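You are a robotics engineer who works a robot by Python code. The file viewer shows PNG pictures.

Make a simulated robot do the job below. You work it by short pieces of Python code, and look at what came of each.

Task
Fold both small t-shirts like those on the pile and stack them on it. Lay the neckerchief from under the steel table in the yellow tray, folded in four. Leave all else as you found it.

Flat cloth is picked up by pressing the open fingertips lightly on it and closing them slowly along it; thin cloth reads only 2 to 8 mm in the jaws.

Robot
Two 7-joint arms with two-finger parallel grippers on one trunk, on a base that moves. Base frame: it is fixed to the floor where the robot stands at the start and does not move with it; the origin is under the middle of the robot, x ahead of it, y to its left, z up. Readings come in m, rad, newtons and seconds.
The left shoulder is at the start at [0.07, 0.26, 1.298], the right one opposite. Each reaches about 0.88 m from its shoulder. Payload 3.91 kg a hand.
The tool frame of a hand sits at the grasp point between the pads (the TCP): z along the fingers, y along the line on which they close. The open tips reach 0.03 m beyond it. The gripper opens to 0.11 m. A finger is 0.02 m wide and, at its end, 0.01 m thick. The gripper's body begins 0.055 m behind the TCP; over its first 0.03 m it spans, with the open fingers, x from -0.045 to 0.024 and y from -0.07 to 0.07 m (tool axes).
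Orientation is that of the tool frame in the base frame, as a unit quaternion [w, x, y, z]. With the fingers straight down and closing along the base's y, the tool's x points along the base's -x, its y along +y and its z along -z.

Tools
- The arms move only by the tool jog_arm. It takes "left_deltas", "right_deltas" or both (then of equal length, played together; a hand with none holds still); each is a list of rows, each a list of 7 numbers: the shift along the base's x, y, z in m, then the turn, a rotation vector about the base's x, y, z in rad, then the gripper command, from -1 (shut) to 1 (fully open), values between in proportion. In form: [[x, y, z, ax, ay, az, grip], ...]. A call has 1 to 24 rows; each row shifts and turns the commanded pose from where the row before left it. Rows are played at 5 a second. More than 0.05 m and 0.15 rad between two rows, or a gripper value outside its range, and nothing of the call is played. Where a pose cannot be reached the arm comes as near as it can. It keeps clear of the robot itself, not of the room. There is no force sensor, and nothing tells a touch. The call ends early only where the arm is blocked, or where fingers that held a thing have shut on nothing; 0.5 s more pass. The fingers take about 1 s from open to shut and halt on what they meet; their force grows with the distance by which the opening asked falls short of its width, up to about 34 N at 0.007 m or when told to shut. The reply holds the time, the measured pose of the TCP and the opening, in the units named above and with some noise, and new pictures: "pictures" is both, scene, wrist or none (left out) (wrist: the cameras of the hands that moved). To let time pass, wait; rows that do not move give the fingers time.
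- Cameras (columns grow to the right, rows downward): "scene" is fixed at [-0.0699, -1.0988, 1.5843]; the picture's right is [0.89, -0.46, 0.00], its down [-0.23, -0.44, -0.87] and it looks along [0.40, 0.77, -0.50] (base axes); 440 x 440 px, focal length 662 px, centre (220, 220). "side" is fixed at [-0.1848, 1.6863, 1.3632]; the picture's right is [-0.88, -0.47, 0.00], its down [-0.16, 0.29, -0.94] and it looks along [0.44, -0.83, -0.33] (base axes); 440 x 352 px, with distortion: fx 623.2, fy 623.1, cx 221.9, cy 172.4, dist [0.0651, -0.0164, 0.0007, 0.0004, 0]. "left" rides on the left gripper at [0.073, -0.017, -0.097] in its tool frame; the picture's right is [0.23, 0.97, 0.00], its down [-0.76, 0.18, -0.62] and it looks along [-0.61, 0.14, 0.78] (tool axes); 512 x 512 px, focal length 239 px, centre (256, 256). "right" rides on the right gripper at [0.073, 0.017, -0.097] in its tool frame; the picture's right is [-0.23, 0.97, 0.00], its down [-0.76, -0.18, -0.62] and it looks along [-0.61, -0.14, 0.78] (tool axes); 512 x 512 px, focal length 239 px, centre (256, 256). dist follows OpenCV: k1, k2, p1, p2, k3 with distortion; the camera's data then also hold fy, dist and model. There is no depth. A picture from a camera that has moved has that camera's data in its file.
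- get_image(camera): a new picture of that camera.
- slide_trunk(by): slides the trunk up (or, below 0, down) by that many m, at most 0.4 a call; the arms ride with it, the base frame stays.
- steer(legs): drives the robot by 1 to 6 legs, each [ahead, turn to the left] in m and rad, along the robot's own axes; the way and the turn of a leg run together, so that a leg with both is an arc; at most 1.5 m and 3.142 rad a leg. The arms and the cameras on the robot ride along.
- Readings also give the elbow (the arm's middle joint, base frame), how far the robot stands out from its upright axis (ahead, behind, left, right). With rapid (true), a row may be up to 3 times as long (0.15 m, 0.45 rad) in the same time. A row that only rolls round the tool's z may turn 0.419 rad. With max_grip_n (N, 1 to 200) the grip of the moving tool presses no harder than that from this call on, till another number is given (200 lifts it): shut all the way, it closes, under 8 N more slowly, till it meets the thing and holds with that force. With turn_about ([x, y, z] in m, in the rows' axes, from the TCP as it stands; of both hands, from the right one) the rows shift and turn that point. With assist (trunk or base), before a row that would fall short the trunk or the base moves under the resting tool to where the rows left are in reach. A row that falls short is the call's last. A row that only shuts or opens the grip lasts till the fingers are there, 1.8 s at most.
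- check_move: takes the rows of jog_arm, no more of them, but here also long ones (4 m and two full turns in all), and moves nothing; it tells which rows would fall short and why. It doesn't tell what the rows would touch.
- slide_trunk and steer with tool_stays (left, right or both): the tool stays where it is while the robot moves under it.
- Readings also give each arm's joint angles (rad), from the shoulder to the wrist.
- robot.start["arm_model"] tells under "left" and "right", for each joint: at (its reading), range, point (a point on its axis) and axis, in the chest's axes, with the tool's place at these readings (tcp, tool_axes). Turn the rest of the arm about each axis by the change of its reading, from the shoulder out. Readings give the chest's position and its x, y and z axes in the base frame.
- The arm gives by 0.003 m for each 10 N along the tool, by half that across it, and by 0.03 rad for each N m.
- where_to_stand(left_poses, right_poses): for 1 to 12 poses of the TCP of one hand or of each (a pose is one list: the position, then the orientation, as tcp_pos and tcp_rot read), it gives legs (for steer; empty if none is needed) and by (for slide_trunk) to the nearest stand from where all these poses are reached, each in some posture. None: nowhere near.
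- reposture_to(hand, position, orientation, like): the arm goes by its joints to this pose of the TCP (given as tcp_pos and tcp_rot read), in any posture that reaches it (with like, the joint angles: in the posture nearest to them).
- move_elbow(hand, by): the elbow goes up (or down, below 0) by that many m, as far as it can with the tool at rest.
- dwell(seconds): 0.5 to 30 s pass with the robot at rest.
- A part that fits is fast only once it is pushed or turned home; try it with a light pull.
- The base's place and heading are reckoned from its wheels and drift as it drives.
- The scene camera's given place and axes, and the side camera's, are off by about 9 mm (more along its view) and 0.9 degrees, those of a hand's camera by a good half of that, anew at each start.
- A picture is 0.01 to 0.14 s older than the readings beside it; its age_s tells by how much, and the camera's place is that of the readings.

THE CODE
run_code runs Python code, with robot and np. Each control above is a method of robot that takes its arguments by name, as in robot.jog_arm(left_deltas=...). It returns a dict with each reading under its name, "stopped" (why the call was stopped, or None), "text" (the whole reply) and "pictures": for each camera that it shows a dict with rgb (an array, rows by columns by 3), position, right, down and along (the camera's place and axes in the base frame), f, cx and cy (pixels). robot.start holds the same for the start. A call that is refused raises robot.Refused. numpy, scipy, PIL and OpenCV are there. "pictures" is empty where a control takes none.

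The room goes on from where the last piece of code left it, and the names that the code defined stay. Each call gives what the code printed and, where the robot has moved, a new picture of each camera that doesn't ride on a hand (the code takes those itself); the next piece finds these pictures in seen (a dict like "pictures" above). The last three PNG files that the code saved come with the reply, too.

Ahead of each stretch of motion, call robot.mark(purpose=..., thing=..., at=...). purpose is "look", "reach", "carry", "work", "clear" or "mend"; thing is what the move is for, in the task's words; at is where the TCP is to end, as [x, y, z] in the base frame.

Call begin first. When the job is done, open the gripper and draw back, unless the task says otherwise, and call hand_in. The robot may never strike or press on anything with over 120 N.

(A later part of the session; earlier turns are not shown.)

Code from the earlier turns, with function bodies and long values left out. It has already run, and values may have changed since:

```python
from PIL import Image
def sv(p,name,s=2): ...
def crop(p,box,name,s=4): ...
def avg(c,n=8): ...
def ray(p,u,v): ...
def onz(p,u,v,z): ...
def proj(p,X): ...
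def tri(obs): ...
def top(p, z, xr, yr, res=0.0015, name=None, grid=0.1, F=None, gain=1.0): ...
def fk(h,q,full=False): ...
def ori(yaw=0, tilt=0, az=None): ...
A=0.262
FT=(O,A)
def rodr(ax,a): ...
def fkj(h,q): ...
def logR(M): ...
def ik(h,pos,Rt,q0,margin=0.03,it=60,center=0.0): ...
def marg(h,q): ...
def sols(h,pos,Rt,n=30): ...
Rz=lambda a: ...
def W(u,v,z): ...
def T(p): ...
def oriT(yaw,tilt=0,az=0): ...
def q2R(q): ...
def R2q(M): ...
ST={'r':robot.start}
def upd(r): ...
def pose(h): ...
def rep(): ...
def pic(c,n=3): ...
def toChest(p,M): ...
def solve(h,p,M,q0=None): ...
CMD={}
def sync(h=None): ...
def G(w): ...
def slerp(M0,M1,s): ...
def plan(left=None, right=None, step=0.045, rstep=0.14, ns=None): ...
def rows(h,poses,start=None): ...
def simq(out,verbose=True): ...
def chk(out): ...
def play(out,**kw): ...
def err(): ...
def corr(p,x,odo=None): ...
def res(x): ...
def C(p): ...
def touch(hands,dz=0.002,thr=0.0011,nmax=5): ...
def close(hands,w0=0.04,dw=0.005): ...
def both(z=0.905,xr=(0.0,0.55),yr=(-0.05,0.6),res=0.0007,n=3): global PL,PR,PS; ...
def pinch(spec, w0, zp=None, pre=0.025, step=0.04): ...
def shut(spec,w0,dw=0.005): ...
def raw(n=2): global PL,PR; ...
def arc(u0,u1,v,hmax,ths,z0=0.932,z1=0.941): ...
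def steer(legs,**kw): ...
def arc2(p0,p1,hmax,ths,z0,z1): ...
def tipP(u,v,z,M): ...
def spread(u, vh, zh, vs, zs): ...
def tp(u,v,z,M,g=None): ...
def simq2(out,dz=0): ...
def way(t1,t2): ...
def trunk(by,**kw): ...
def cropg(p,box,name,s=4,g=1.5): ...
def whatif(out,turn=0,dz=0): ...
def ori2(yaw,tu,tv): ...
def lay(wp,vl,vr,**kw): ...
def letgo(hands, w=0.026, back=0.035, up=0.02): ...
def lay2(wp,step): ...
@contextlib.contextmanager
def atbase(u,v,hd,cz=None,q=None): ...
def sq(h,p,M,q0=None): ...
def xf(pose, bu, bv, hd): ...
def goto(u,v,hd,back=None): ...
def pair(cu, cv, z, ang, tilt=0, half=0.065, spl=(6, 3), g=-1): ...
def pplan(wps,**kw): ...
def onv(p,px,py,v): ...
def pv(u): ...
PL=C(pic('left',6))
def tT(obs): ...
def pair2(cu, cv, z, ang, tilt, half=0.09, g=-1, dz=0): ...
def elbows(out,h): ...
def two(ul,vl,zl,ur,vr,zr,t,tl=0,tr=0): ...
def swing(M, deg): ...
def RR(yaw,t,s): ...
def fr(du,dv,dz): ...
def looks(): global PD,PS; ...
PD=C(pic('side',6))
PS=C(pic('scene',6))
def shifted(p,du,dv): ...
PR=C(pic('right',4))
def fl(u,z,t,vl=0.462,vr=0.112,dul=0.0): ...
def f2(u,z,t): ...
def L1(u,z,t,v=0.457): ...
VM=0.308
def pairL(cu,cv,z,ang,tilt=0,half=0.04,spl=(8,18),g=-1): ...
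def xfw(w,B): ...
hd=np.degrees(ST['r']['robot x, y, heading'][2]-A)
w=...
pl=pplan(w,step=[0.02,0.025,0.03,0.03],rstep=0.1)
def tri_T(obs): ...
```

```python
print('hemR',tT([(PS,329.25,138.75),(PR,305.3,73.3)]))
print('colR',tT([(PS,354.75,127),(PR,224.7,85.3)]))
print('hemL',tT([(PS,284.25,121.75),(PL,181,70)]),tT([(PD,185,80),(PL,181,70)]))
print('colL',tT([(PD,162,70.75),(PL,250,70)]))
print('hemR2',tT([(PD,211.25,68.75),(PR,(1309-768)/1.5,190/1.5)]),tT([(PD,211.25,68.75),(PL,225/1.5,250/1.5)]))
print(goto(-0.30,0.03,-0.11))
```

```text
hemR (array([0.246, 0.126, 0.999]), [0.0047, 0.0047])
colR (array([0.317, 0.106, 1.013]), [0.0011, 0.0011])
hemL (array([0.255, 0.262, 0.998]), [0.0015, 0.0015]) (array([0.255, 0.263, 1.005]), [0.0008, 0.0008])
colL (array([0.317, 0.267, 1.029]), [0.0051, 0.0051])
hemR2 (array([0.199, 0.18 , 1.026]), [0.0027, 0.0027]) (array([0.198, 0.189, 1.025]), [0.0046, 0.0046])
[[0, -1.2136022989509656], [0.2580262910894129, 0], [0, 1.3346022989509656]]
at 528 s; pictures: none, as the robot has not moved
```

```python
robot.mark(purpose="carry",thing="orange t-shirt",at=[float(x) for x in W(0.29,0.0,1.2)])
steer(goto(-0.30,0.03,-0.11)); looks()
top(PL,0.935,(0.25,0.7),(-0.3,0.1),res=0.0006,F=FT,grid=0.05,name='l.png',gain=1.6)
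top(PR,0.935,(0.25,0.7),(-0.3,0.1),res=0.0006,F=FT,grid=0.05,name='r.png',gain=1.3)
```

```text
t 545.3 base T [-0.298  0.029] hd -0.125 chest z 1.3118
left [0.2918 0.0419 1.197 ] w 0.0073 q [ 1.99  0.37 -1.78  1.76 -1.16  0.07  1.4 ] elb [0.15 0.34 1.46]
right [ 0.2787 -0.0582  1.1981] w 0.0081 q [ 2.07  0.14 -1.91  1.64 -1.02  0.14  1.52] elb [ 0.07 -0.31  1.48]
at 546 s; pictures: scene, side, lr.png, l.png, r.png
```

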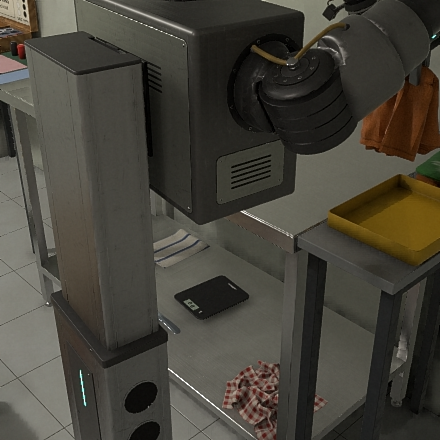

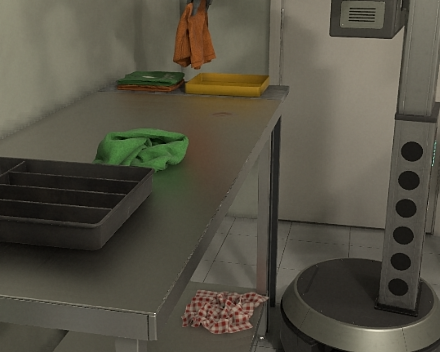

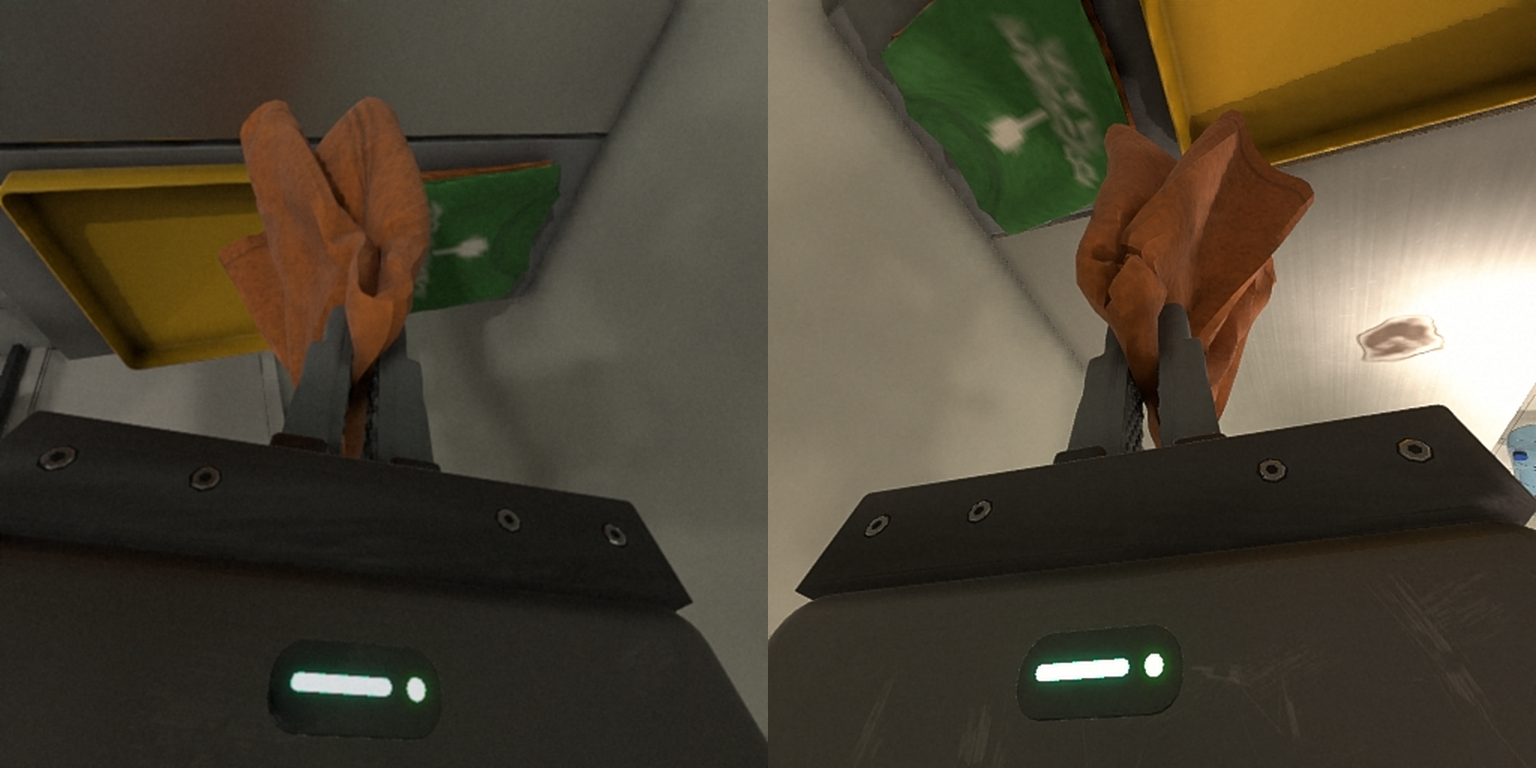

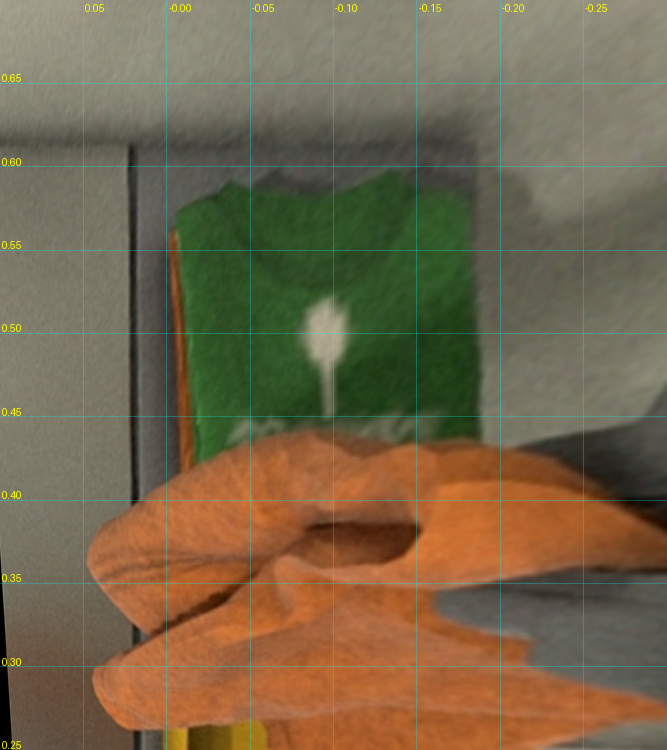

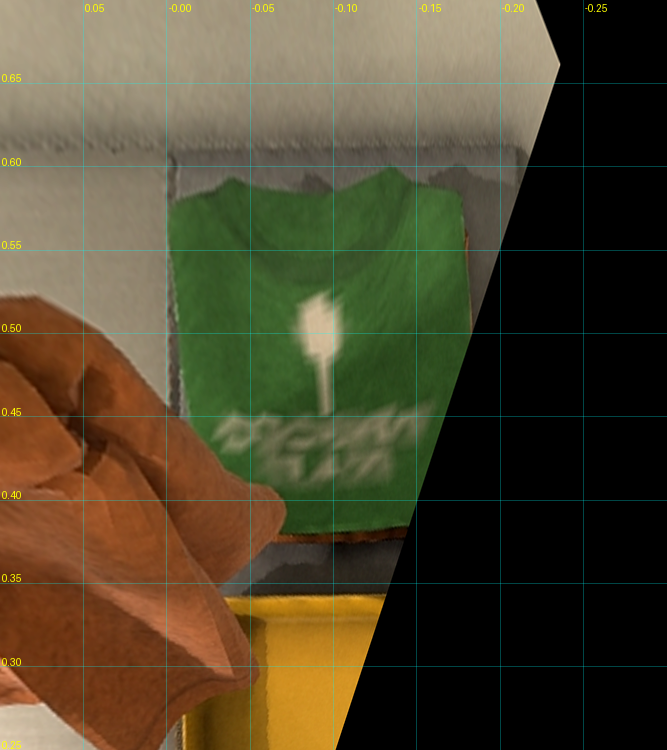

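```python
pv=lambda u:-0.101+(u-0.382)*0.05
LAY=[(0.583,1.137,68),(0.582,1.108,68),(0.558,1.095,66),(0.513,1.063,62),(0.475,1.028,57),(0.438,0.99,53),(0.422,0.957,50)]
wl=[pair(u,pv(u),z,3,t,0.045,(13,13)) for u,z,t in LAY]
w0=[pair(0.42,-0.06,1.165,-2,42,0.044,(13,13))]
pl=pplan(w0+wl,step=0.03,rstep=0.1); simq(pl); chk(pl)
robot.mark(purpose="carry",thing="orange t-shirt",at=[float(x) for x in W(0.555,-0.09,1.15)])
pl=pplan(w0+wl[:1],step=[0.03,0.022],rstep=0.1); assert simq(pl); play(pl); err(); looks()
```

```text
left 21 rows; max err 0.0000 min margin 0.42 bad [] q end [ 1.04  0.17 -1.27  1.33 -0.46 -1.08  0.25]
right 21 rows; max err 0.0000 min margin 0.45 bad [] q end [ 1.03  0.39 -1.2   1.36 -0.53 -0.61 -0.02]
check: every row is in reach
left 13 rows; max err 0.0000 min margin 0.42 bad [] q end [ 1.43  0.06 -1.51  0.87 -0.33 -0.73  0.25]
right 13 rows; max err 0.0000 min margin 0.45 bad [] q end [ 1.4   0.14 -1.4   0.75 -0.32 -0.23 -0.06]
left meas [ 0.5541 -0.0398  1.148 ] d [0.0009 0.0009 0.    ] rot [0.002 0.005 0.002] w 0.0073
right meas [ 0.5587 -0.1436  1.1479] d [ 0.      0.0004 -0.0001] rot [ 0.    -0.     0.002] w 0.0081
at 551 s; pictures: scene, side, s.png, d.png, lr.png
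```

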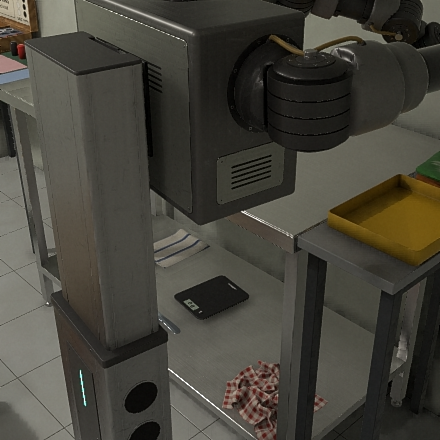

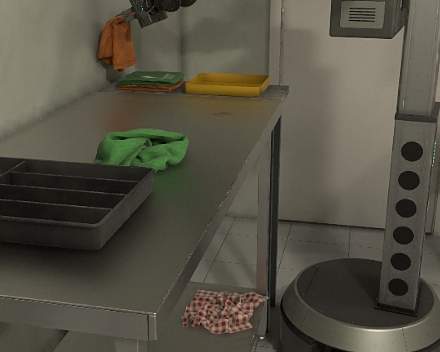

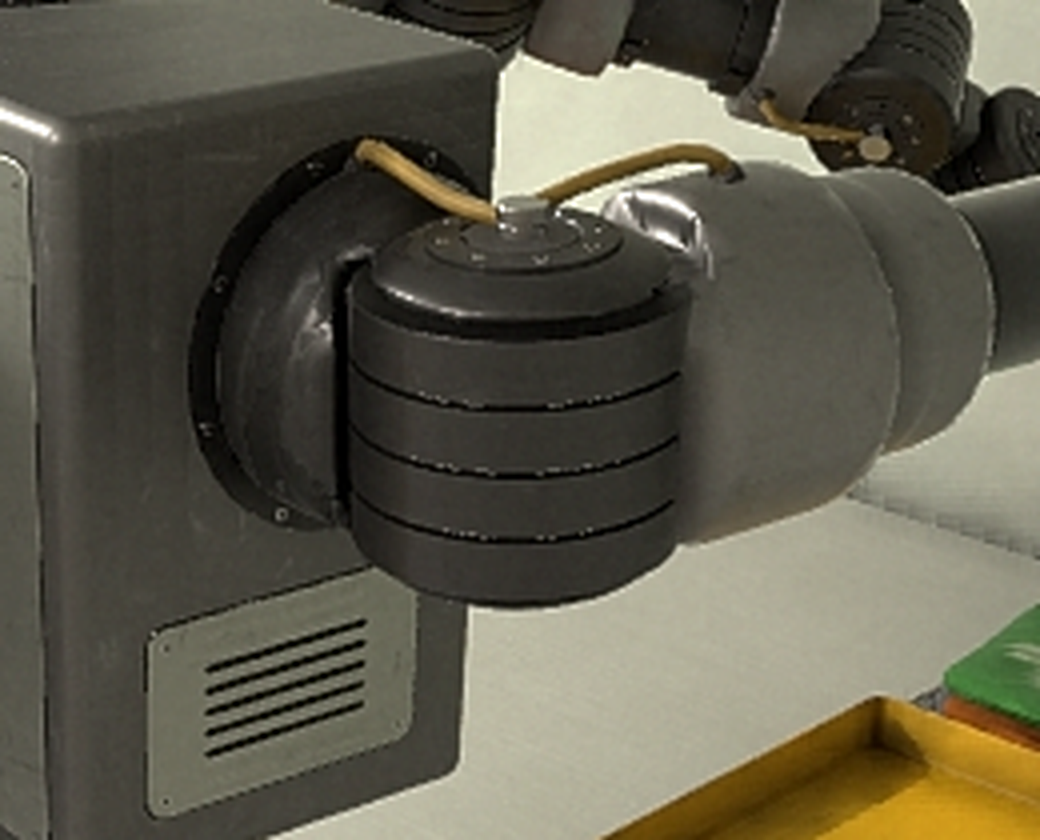

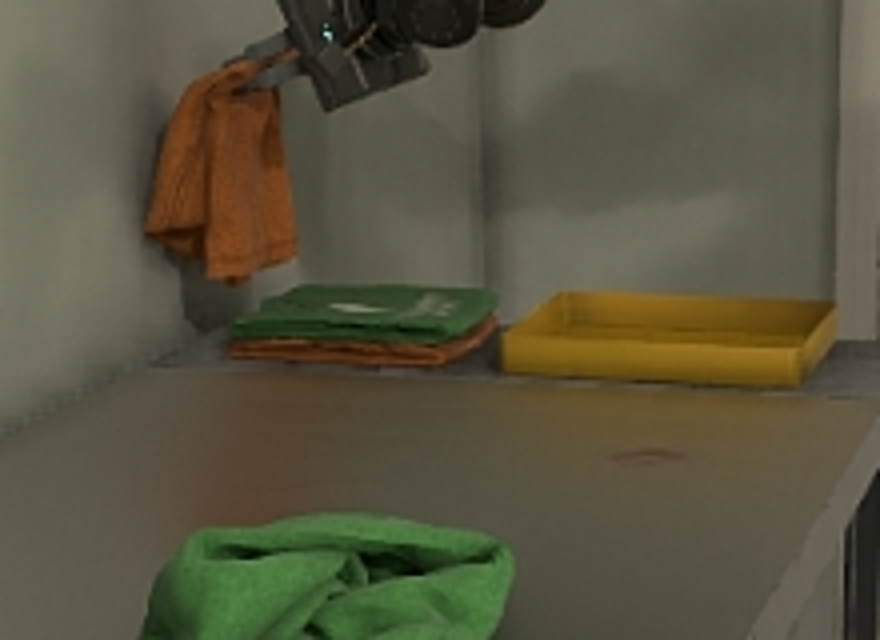

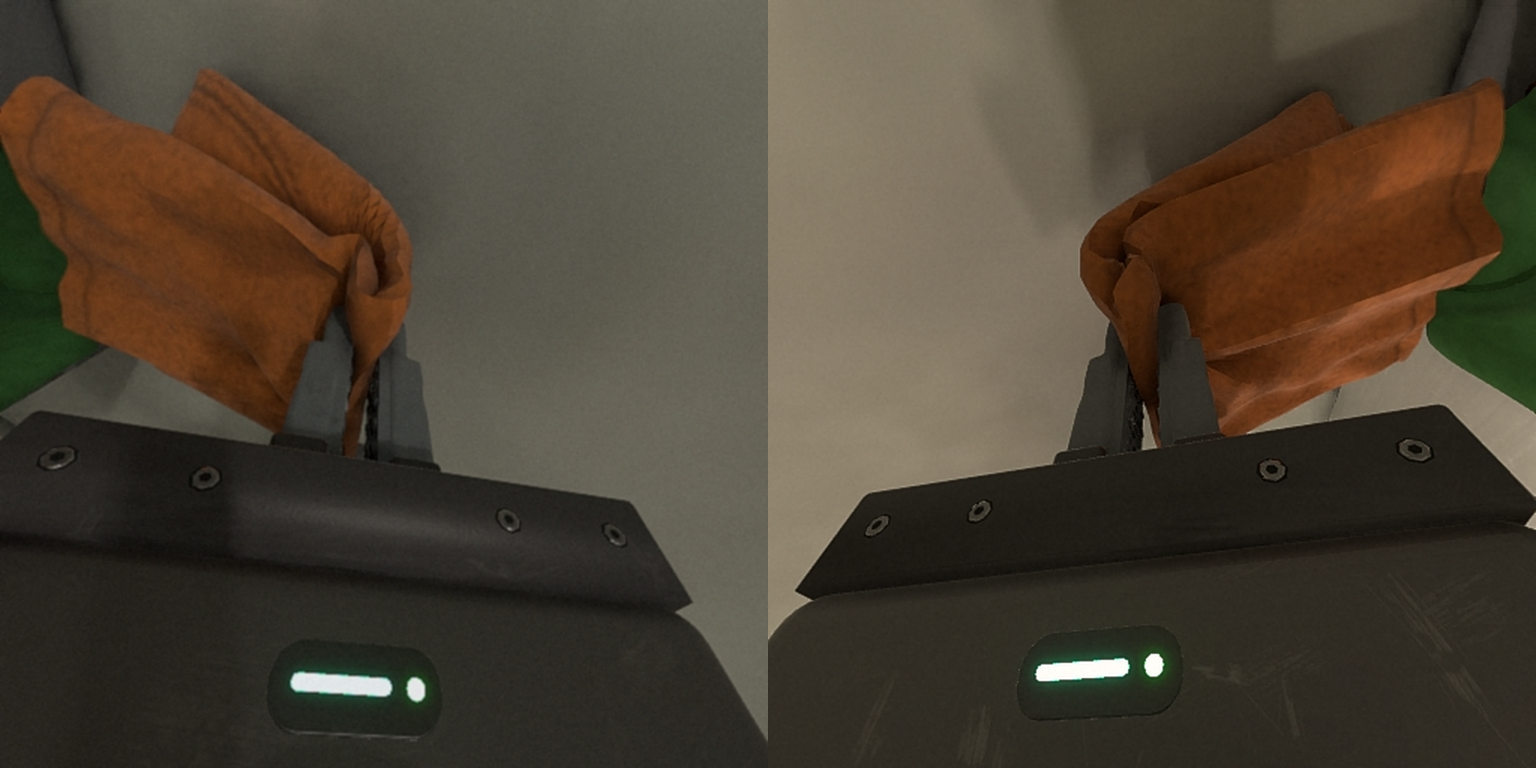

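```python
print('hemL',tT([(PD,60+215/4,280/4),(PL,25/1.5,82/1.5)]))
print('colL',tT([(PD,60+147/4,232/4),(PL,205/1.5,72/1.5)]))
print('hemR',tT([(PL,65/1.5,325/1.5),(PR,(1500-768)/1.5,255/1.5)]))
print('hemRc',tT([(PD,60+297/4,258/4),(PR,(1500-768)/1.5,255/1.5)]))
for z in(0.96,0.97,0.98): print(z,T(onz(PR,(1495-768)/1.5,82/1.5,z)).round(3),T(onz(PL,25/1.5,82/1.5,z)).round(3))
```

```text
hemL (array([ 0.587, -0.01 ,  0.971]), [0.001, 0.001])
colL (array([0.64 , 0.003, 1.011]), [0.0012, 0.0012])
hemR (array([ 0.554, -0.111,  0.978]), [0.0003, 0.0003])
hemRc (array([ 0.553, -0.11 ,  0.976]), [0.0021, 0.0021])
0.96 [ 0.6   -0.161  0.96 ] [ 0.592 -0.014  0.96 ]
0.97 [ 0.594 -0.165  0.97 ] [ 0.586 -0.011  0.97 ]
0.98 [ 0.588 -0.169  0.98 ] [ 0.58  -0.008  0.98 ]
at 551 s; pictures: none, as the robot has not moved
```

```python
LAY=[(0.581,1.103,68),(0.556,1.09,66),(0.512,1.06,62),(0.475,1.027,57),(0.44,0.99,53),(0.424,0.957,50)]
wl=[pair(u,pv(u)+0.001,z,3,t,0.046,(13,13)) for u,z,t in LAY]
robot.mark(purpose="carry",thing="orange t-shirt",at=[float(x) for x in W(0.40,-0.1,0.976)])
pl=pplan(wl,step=0.018,rstep=0.1); assert simq(pl); play(pl); err(); looks()
```

```text
left 15 rows; max err 0.0000 min margin 0.43 bad [] q end [ 1.03  0.17 -1.27  1.33 -0.46 -1.08  0.24]
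right 15 rows; max err 0.0000 min margin 0.53 bad [] q end [ 1.03  0.39 -1.19  1.35 -0.53 -0.61 -0.03]
left meas [ 0.4    -0.046   0.9757] d [ 0.0012  0.0004 -0.0001] rot [-0.001  0.001  0.   ] w 0.0073
right meas [ 0.4044 -0.1518  0.9758] d [-0.     -0.0001  0.    ] rot [ 0.004 -0.008 -0.005] w 0.0081
at 555 s; pictures: scene, side, s.png, d.png, lr.png
```

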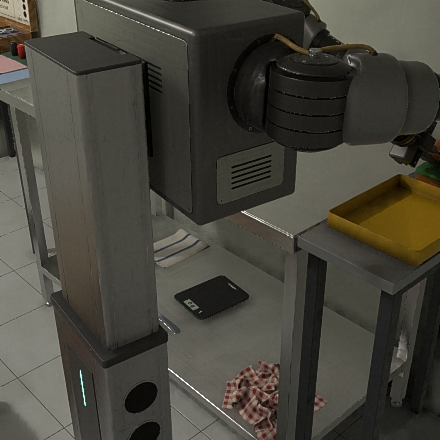

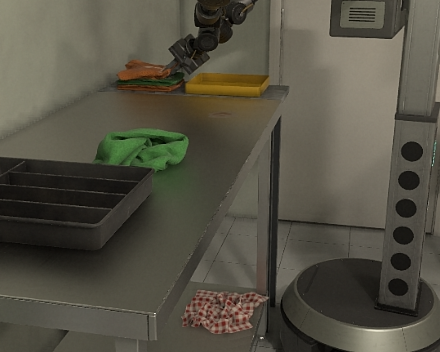

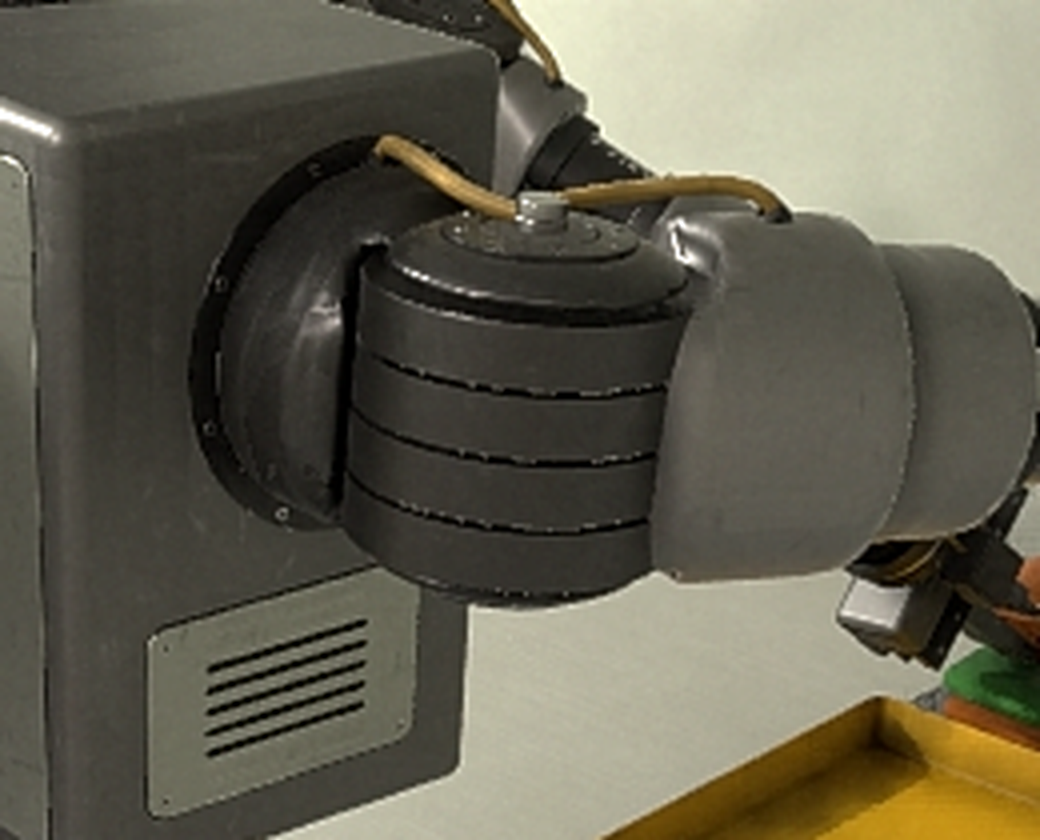

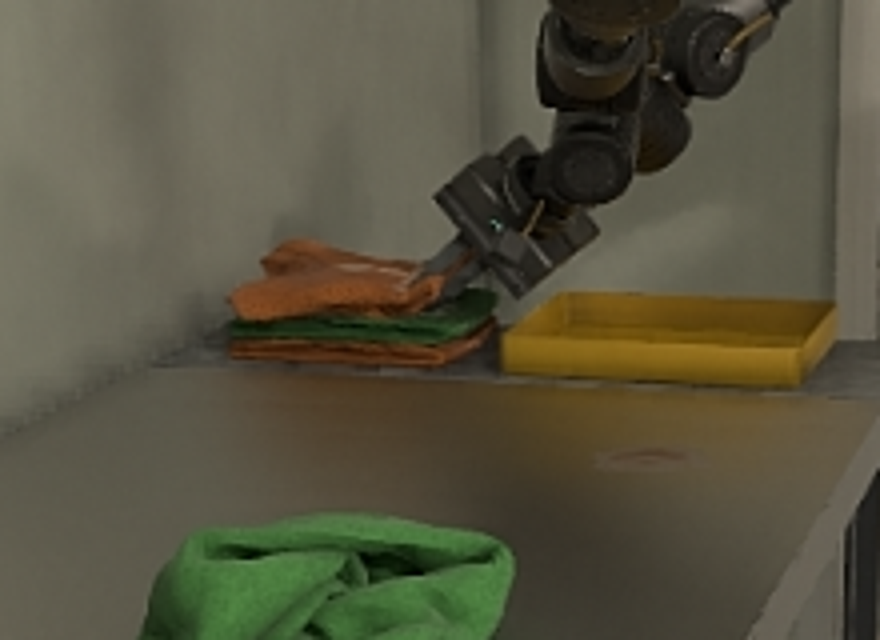

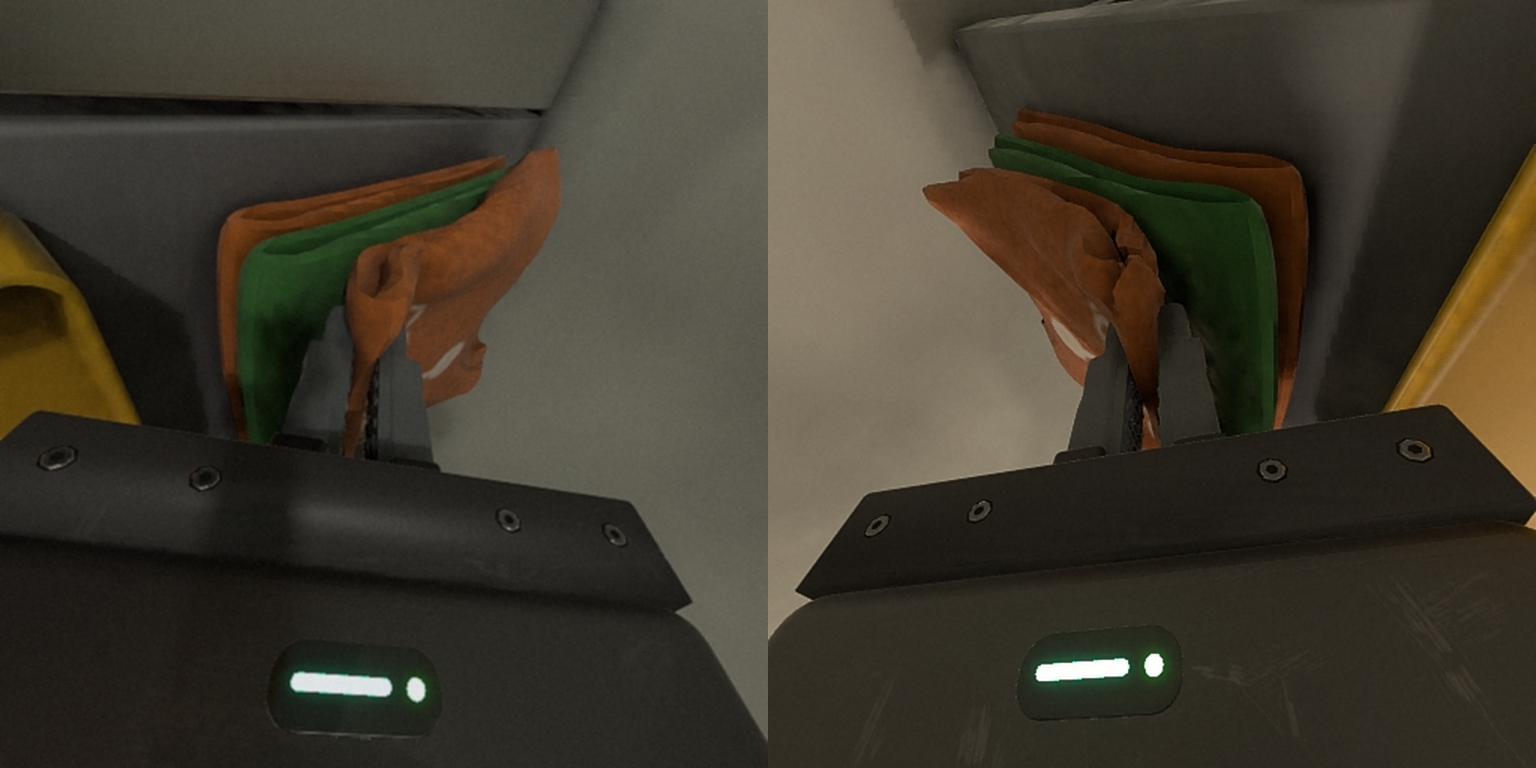

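```python
robot.mark(purpose="clear",thing="orange t-shirt",at=[float(x) for x in W(0.33,-0.1,1.13)])
kw={}
for h in('left','right'):
    p,M,g=CMD[h]; y=M[:,1]*np.sign(M[2,1]); w_=0.03; p1=p+y*(w_-0.008)/2*0.8
    kw[h]=[(p1,None,G(w_)),(None,None,None),(p1-M[:,2]*0.058+(W(-0.004,0,0)-W(0,0,0)),None,None)]
e=pair(0.36,-0.095,1.12,3,42,0.075,(10,10),g=G(0.03))
for h in kw: kw[h].append(e[h])
pl=plan(**kw,ns=[3,1,4,4]); assert simq(pl); play(pl); err(); looks()
top(PL,0.96,(0.3,0.68),(-0.26,0.06),res=0.0005,F=FT,grid=0.05,name='l.png',gain=1.6)
top(PR,0.96,(0.3,0.68),(-0.26,0.06),res=0.0005,F=FT,grid=0.05,name='r.png',gain=1.3)
a=Image.open('l.png');b=Image.open('r.png');im=Image.new('RGB',(a.width*2,a.height));im.paste(a,(0,0));im.paste(b,(a.width,0));im.save('t.png'); crop(PD,(90,40,220,110),'d.png',7); raw()
```

```text
left 12 rows; max err 0.0000 min margin 0.18 bad [] q end [ 0.76 -0.14 -0.44  1.77 -0.3  -1.83 -0.7 ]
right 12 rows; max err 0.0000 min margin 0.45 bad [] q end [ 1.65  0.51 -1.58  1.71 -1.02 -0.43  0.85]
left meas [ 0.3357 -0.0149  1.1424] d [-0.0004  0.0011  0.0004] rot [-0.003 -0.002  0.003] w 0.0302
right meas [ 0.3438 -0.1757  1.1424] d [-0.0006  0.0005  0.0004] rot [-0.001 -0.003 -0.003] w 0.0302
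at 559 s; pictures: scene, side, t.png, d.png, lr.png
```

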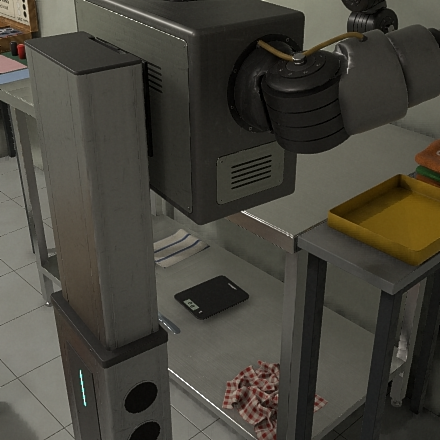

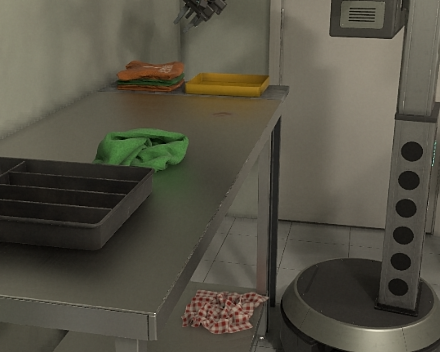

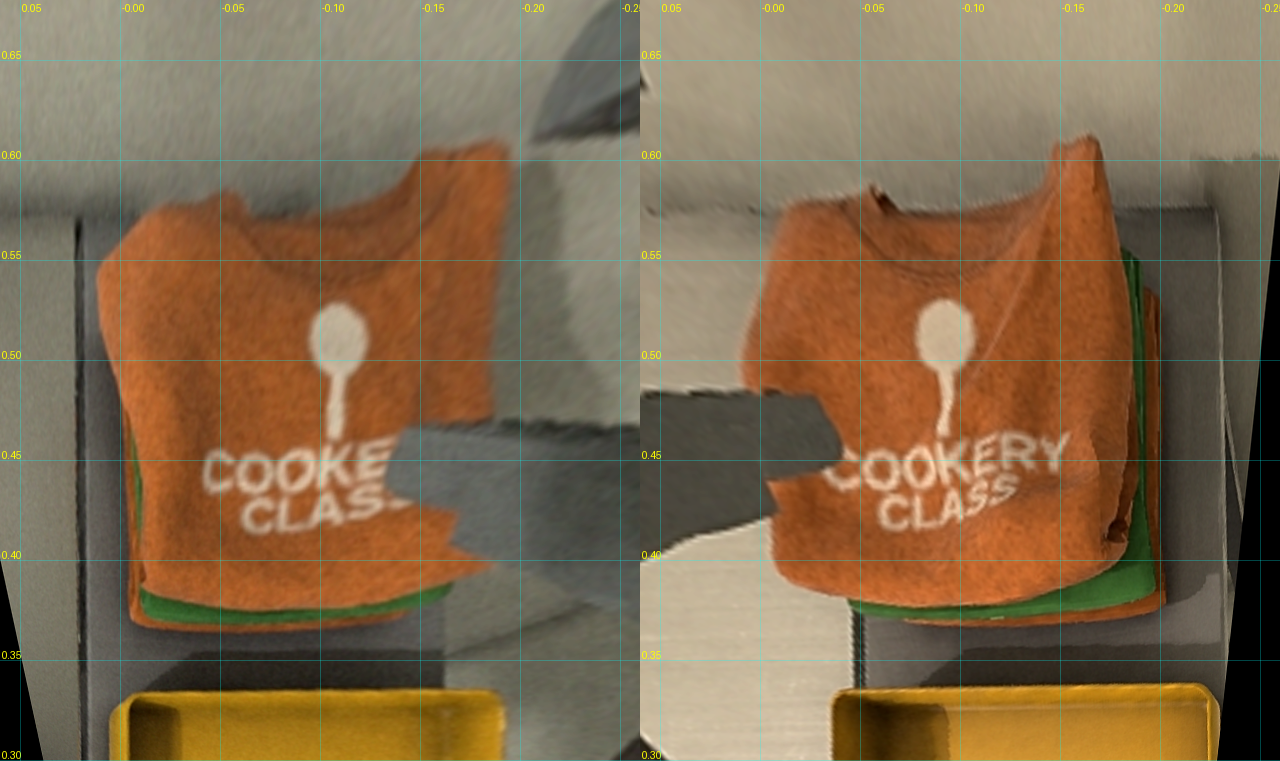

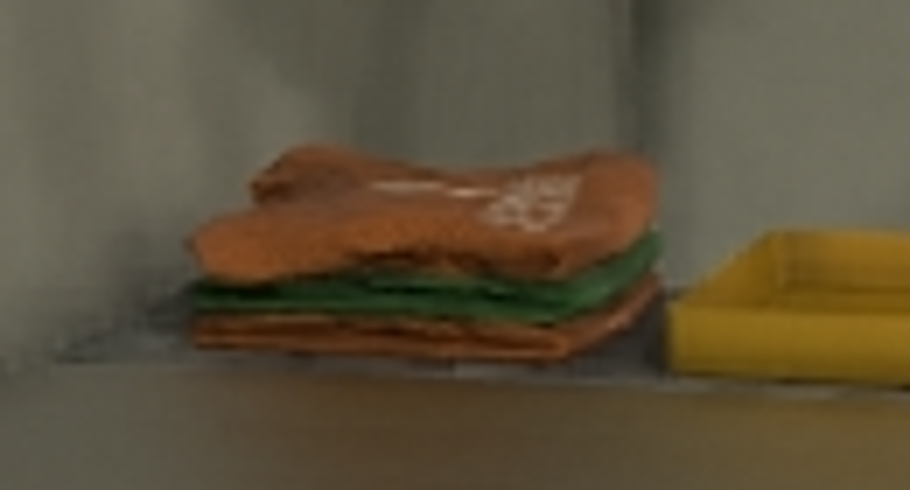

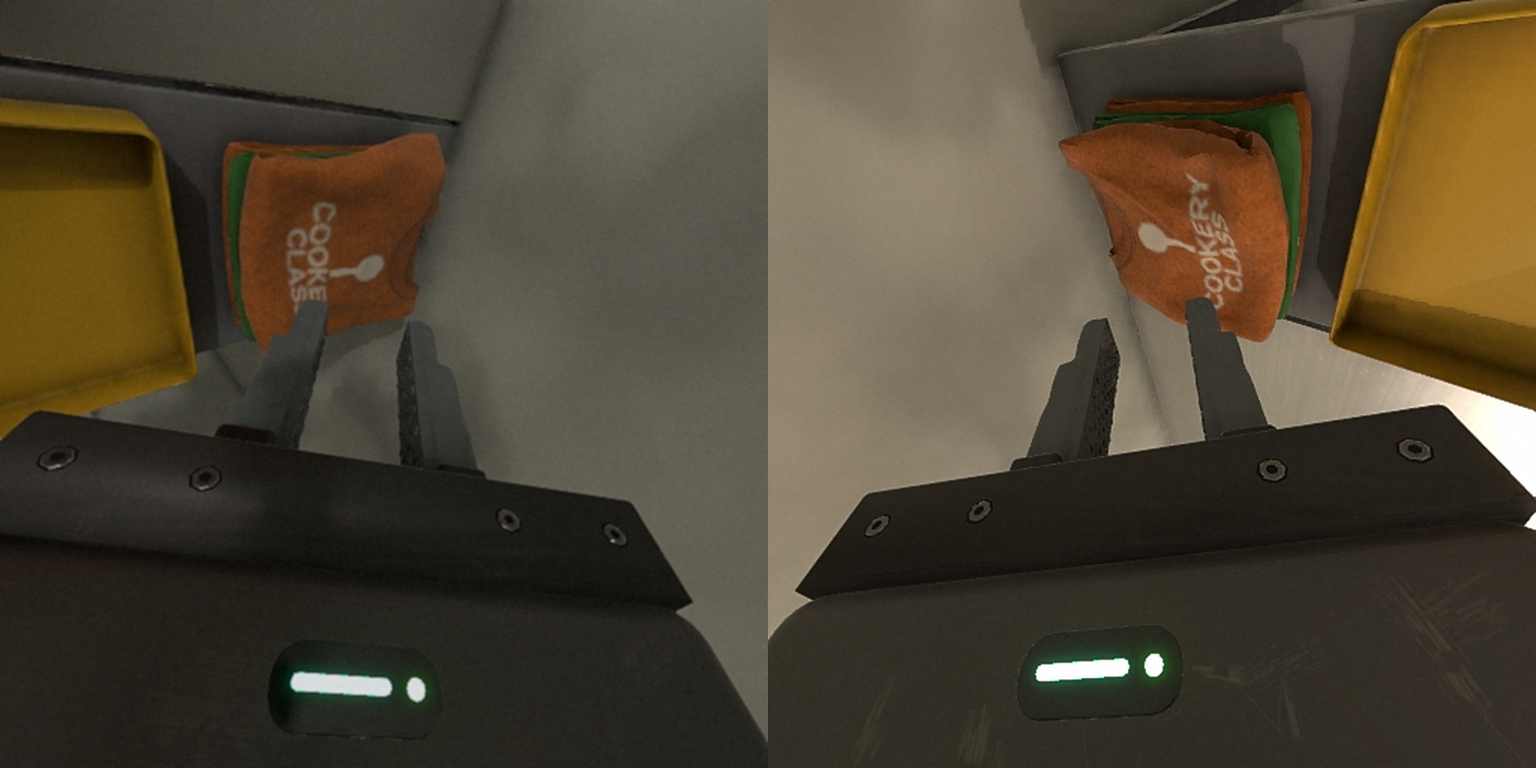

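```python
print('R shoulder',tT([(PL,417/1.5,300/1.5),(PR,(1062-768)/1.5,150/1.5)]))
print('spoon',tT([(PL,371/1.5,267/1.5),(PR,(1153-768)/1.5,237/1.5)]))
print('L neck',tT([(PL,437/1.5,213/1.5),(PR,(1109-768)/1.5,254/1.5)]))
print('C',tT([(PL,325/1.5,203/1.5),(PR,(1213-768)/1.5,308/1.5)]))
PILE=(PL,PR,PD)
rep(); legs=goto(-0.33,0.56,0.0); print(legs)
robot.mark(purpose="reach",thing="green t-shirt",at=[float(x) for x in W(0.3,0.6,1.14)])
steer(legs); looks()
```

```text
R shoulder (array([ 0.601, -0.165,  0.966]), [0.0, 0.0])
spoon (array([ 0.502, -0.101,  0.969]), [0.0002, 0.0002])
L neck (array([ 0.587, -0.057,  0.959]), [0.0003, 0.0003])
C (array([ 0.441, -0.039,  0.967]), [0.0017, 0.0017])
t 558.6 base T [-0.298  0.029] hd -0.125 chest z 1.3117
left [ 0.3357 -0.0149  1.1424] w 0.0302 q [ 1.83  0.13 -1.81  1.68 -1.26 -0.52  1.65] elb [0.17 0.25 1.4 ]
right [ 0.3438 -0.1757  1.1424] w 0.0302 q [ 1.91  0.45 -2.02  1.75 -0.72 -0.32  1.01] elb [ 0.05 -0.42  1.42]
[[0, -1.3850113826065282], [-0.532411153802452, 0], [0, 1.5100113826065282]]
t 577.0 base T [-0.312  0.554] hd -0.098 chest z 1.3117
left [0.3232 0.5315 1.1425] w 0.0302 q [ 1.83  0.13 -1.81  1.68 -1.26 -0.51  1.64] elb [0.15 0.79 1.4 ]
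right [0.336  0.3715 1.1429] w 0.0302 q [ 1.91  0.45 -2.01  1.75 -0.73 -0.32  1.01] elb [0.05 0.12 1.42]
at 577 s; pictures: scene, side, s.png, d.png, lr.png
```

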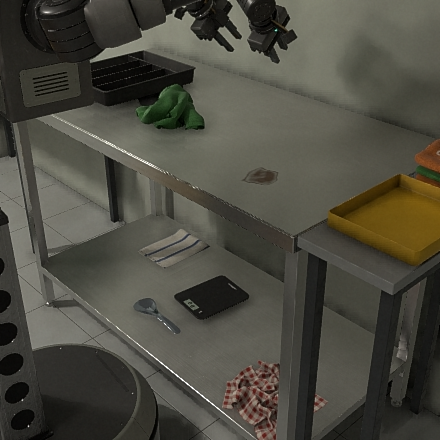

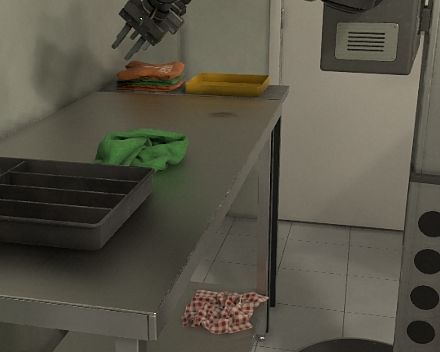

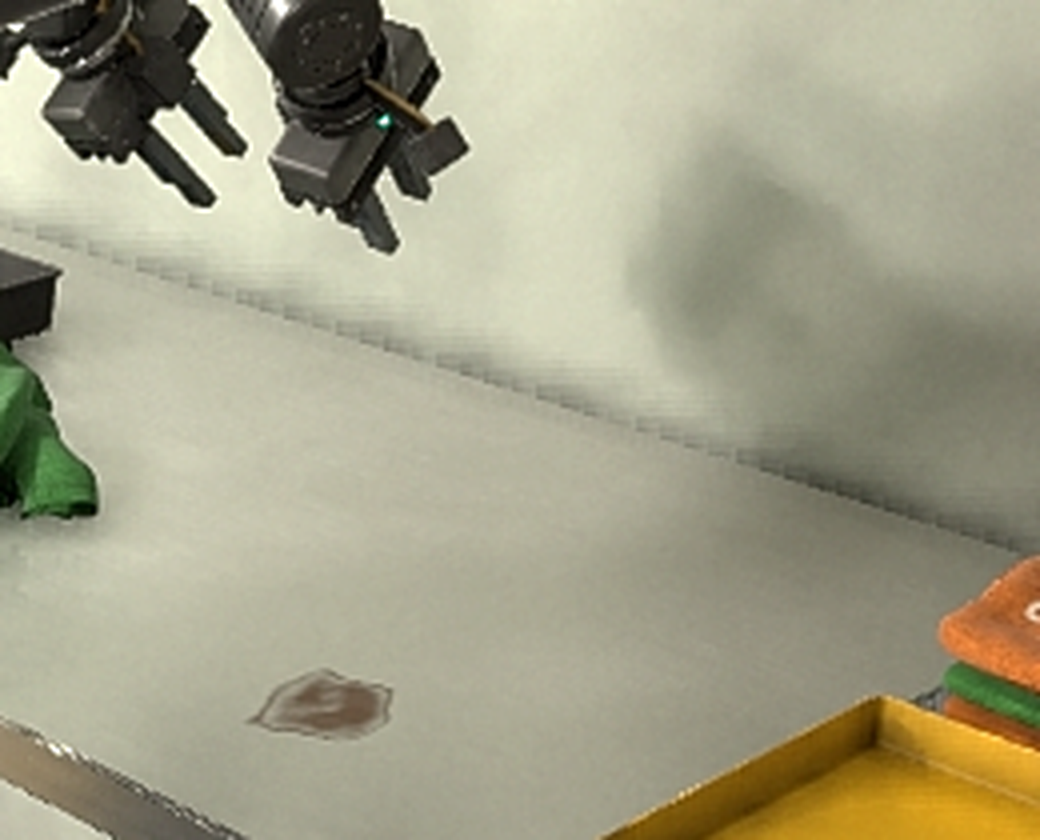

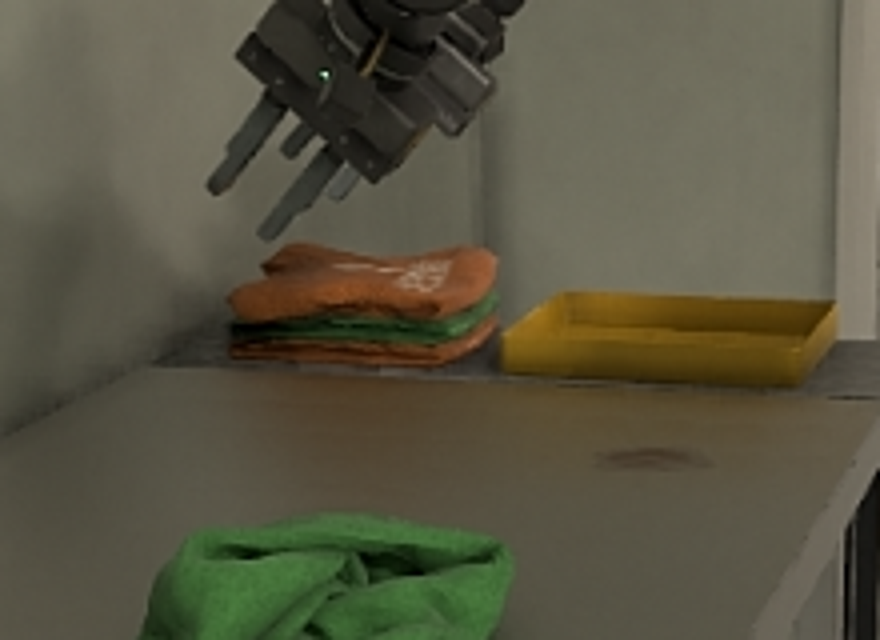

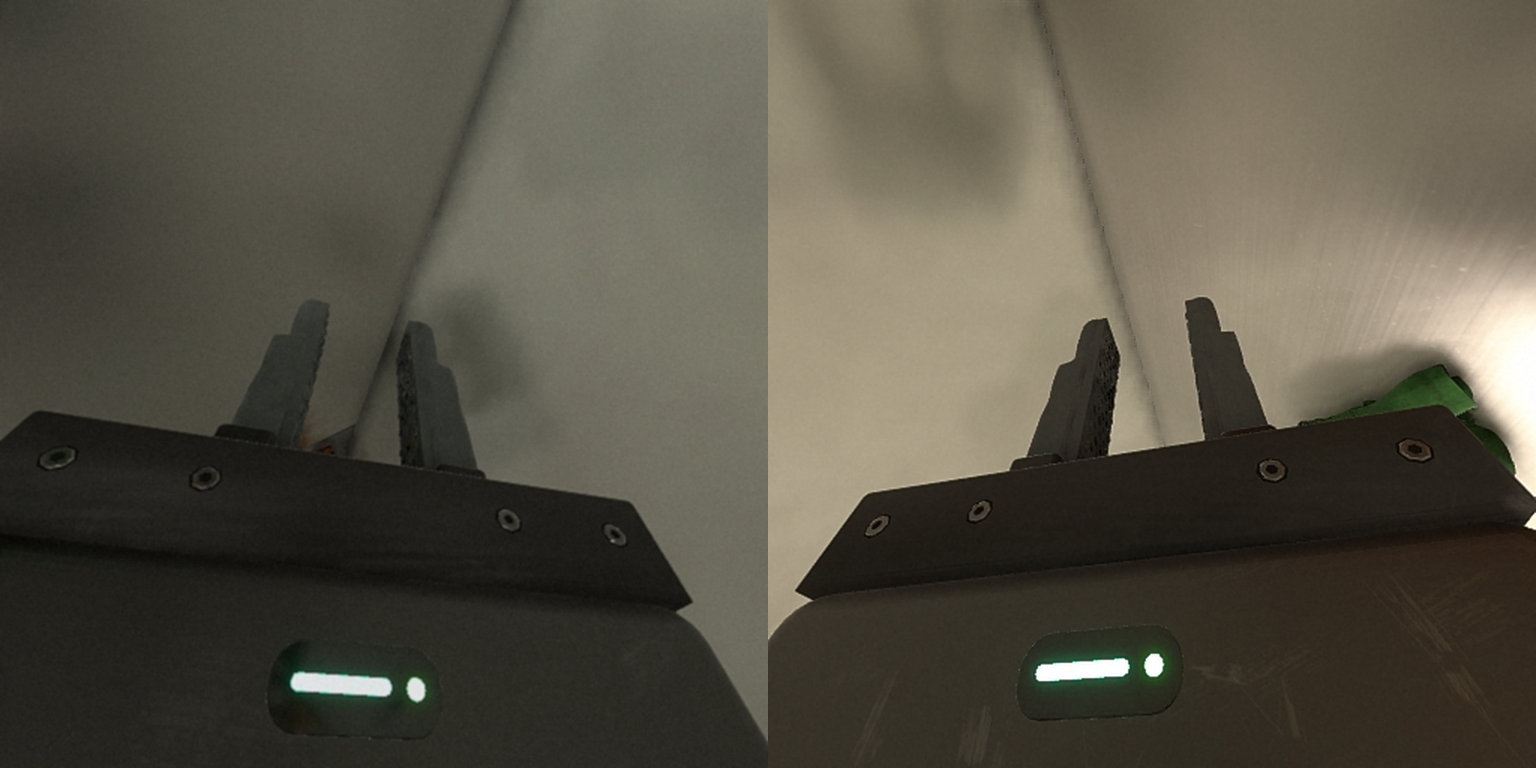

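```python
robot.mark(purpose="reach",thing="green t-shirt",at=[float(x) for x in W(0.25,0.76,1.12)])
pl=plan(left=[(W(0.25,0.765,1.12),oriT(-90),G(0.04))],right=[(W(0.24,0.555,1.11),oriT(90),G(0.04))]); assert simq(pl); play(pl); err()
def gl(z=0.935,xr=(0.08,0.48),yr=(0.45,0.9),res=0.0005,gl_=2.0,gr=1.6):
    global PL,PR,PS,PD
    PL=C(pic('left',4));PR=C(pic('right',4));PS=C(pic('scene',3));PD=C(pic('side',3))
    top(PL,z,xr,yr,res=res,F=FT,grid=0.05,name='l.png',gain=gl_);top(PR,z,xr,yr,res=res,F=FT,grid=0.05,name='r.png',gain=gr)
gl()
im=Image.new('RGB',(1500,700)); a=Image.fromarray(np.clip(PS['rgb']*2.0,0,255).astype(np.uint8)).crop((125,70,215,140)).resize((750,583),Image.LANCZOS); b=Image.fromarray(np.clip(PD['rgb']*1.6,0,255).astype(np.uint8)).crop((85,110,195,180)).resize((750,477),Image.LANCZOS); im.paste(a,(0,0)); im.paste(b,(750,0)); im.save('sd.png')
```

```text
left 6 rows; max err 0.0000 min margin 0.31 bad [] q end [ 2.07  0.53 -2.18  1.77 -1.15  0.36  1.29]
right 6 rows; max err 0.0000 min margin 0.16 bad [] q end [ 1.96 -0.25 -2.09  1.21 -1.11  0.57  1.39]
left meas [0.2508 0.7645 1.1194] d [ 0.0008 -0.0005 -0.0006] rot [-0.     0.    -0.001] w 0.0412
right meas [0.2406 0.554  1.1096] d [ 0.0006 -0.001  -0.0004] rot [-0.003 -0.    -0.004] w 0.0412
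at 580 s; pictures: scene, side, l.png, r.png, sd.png
```

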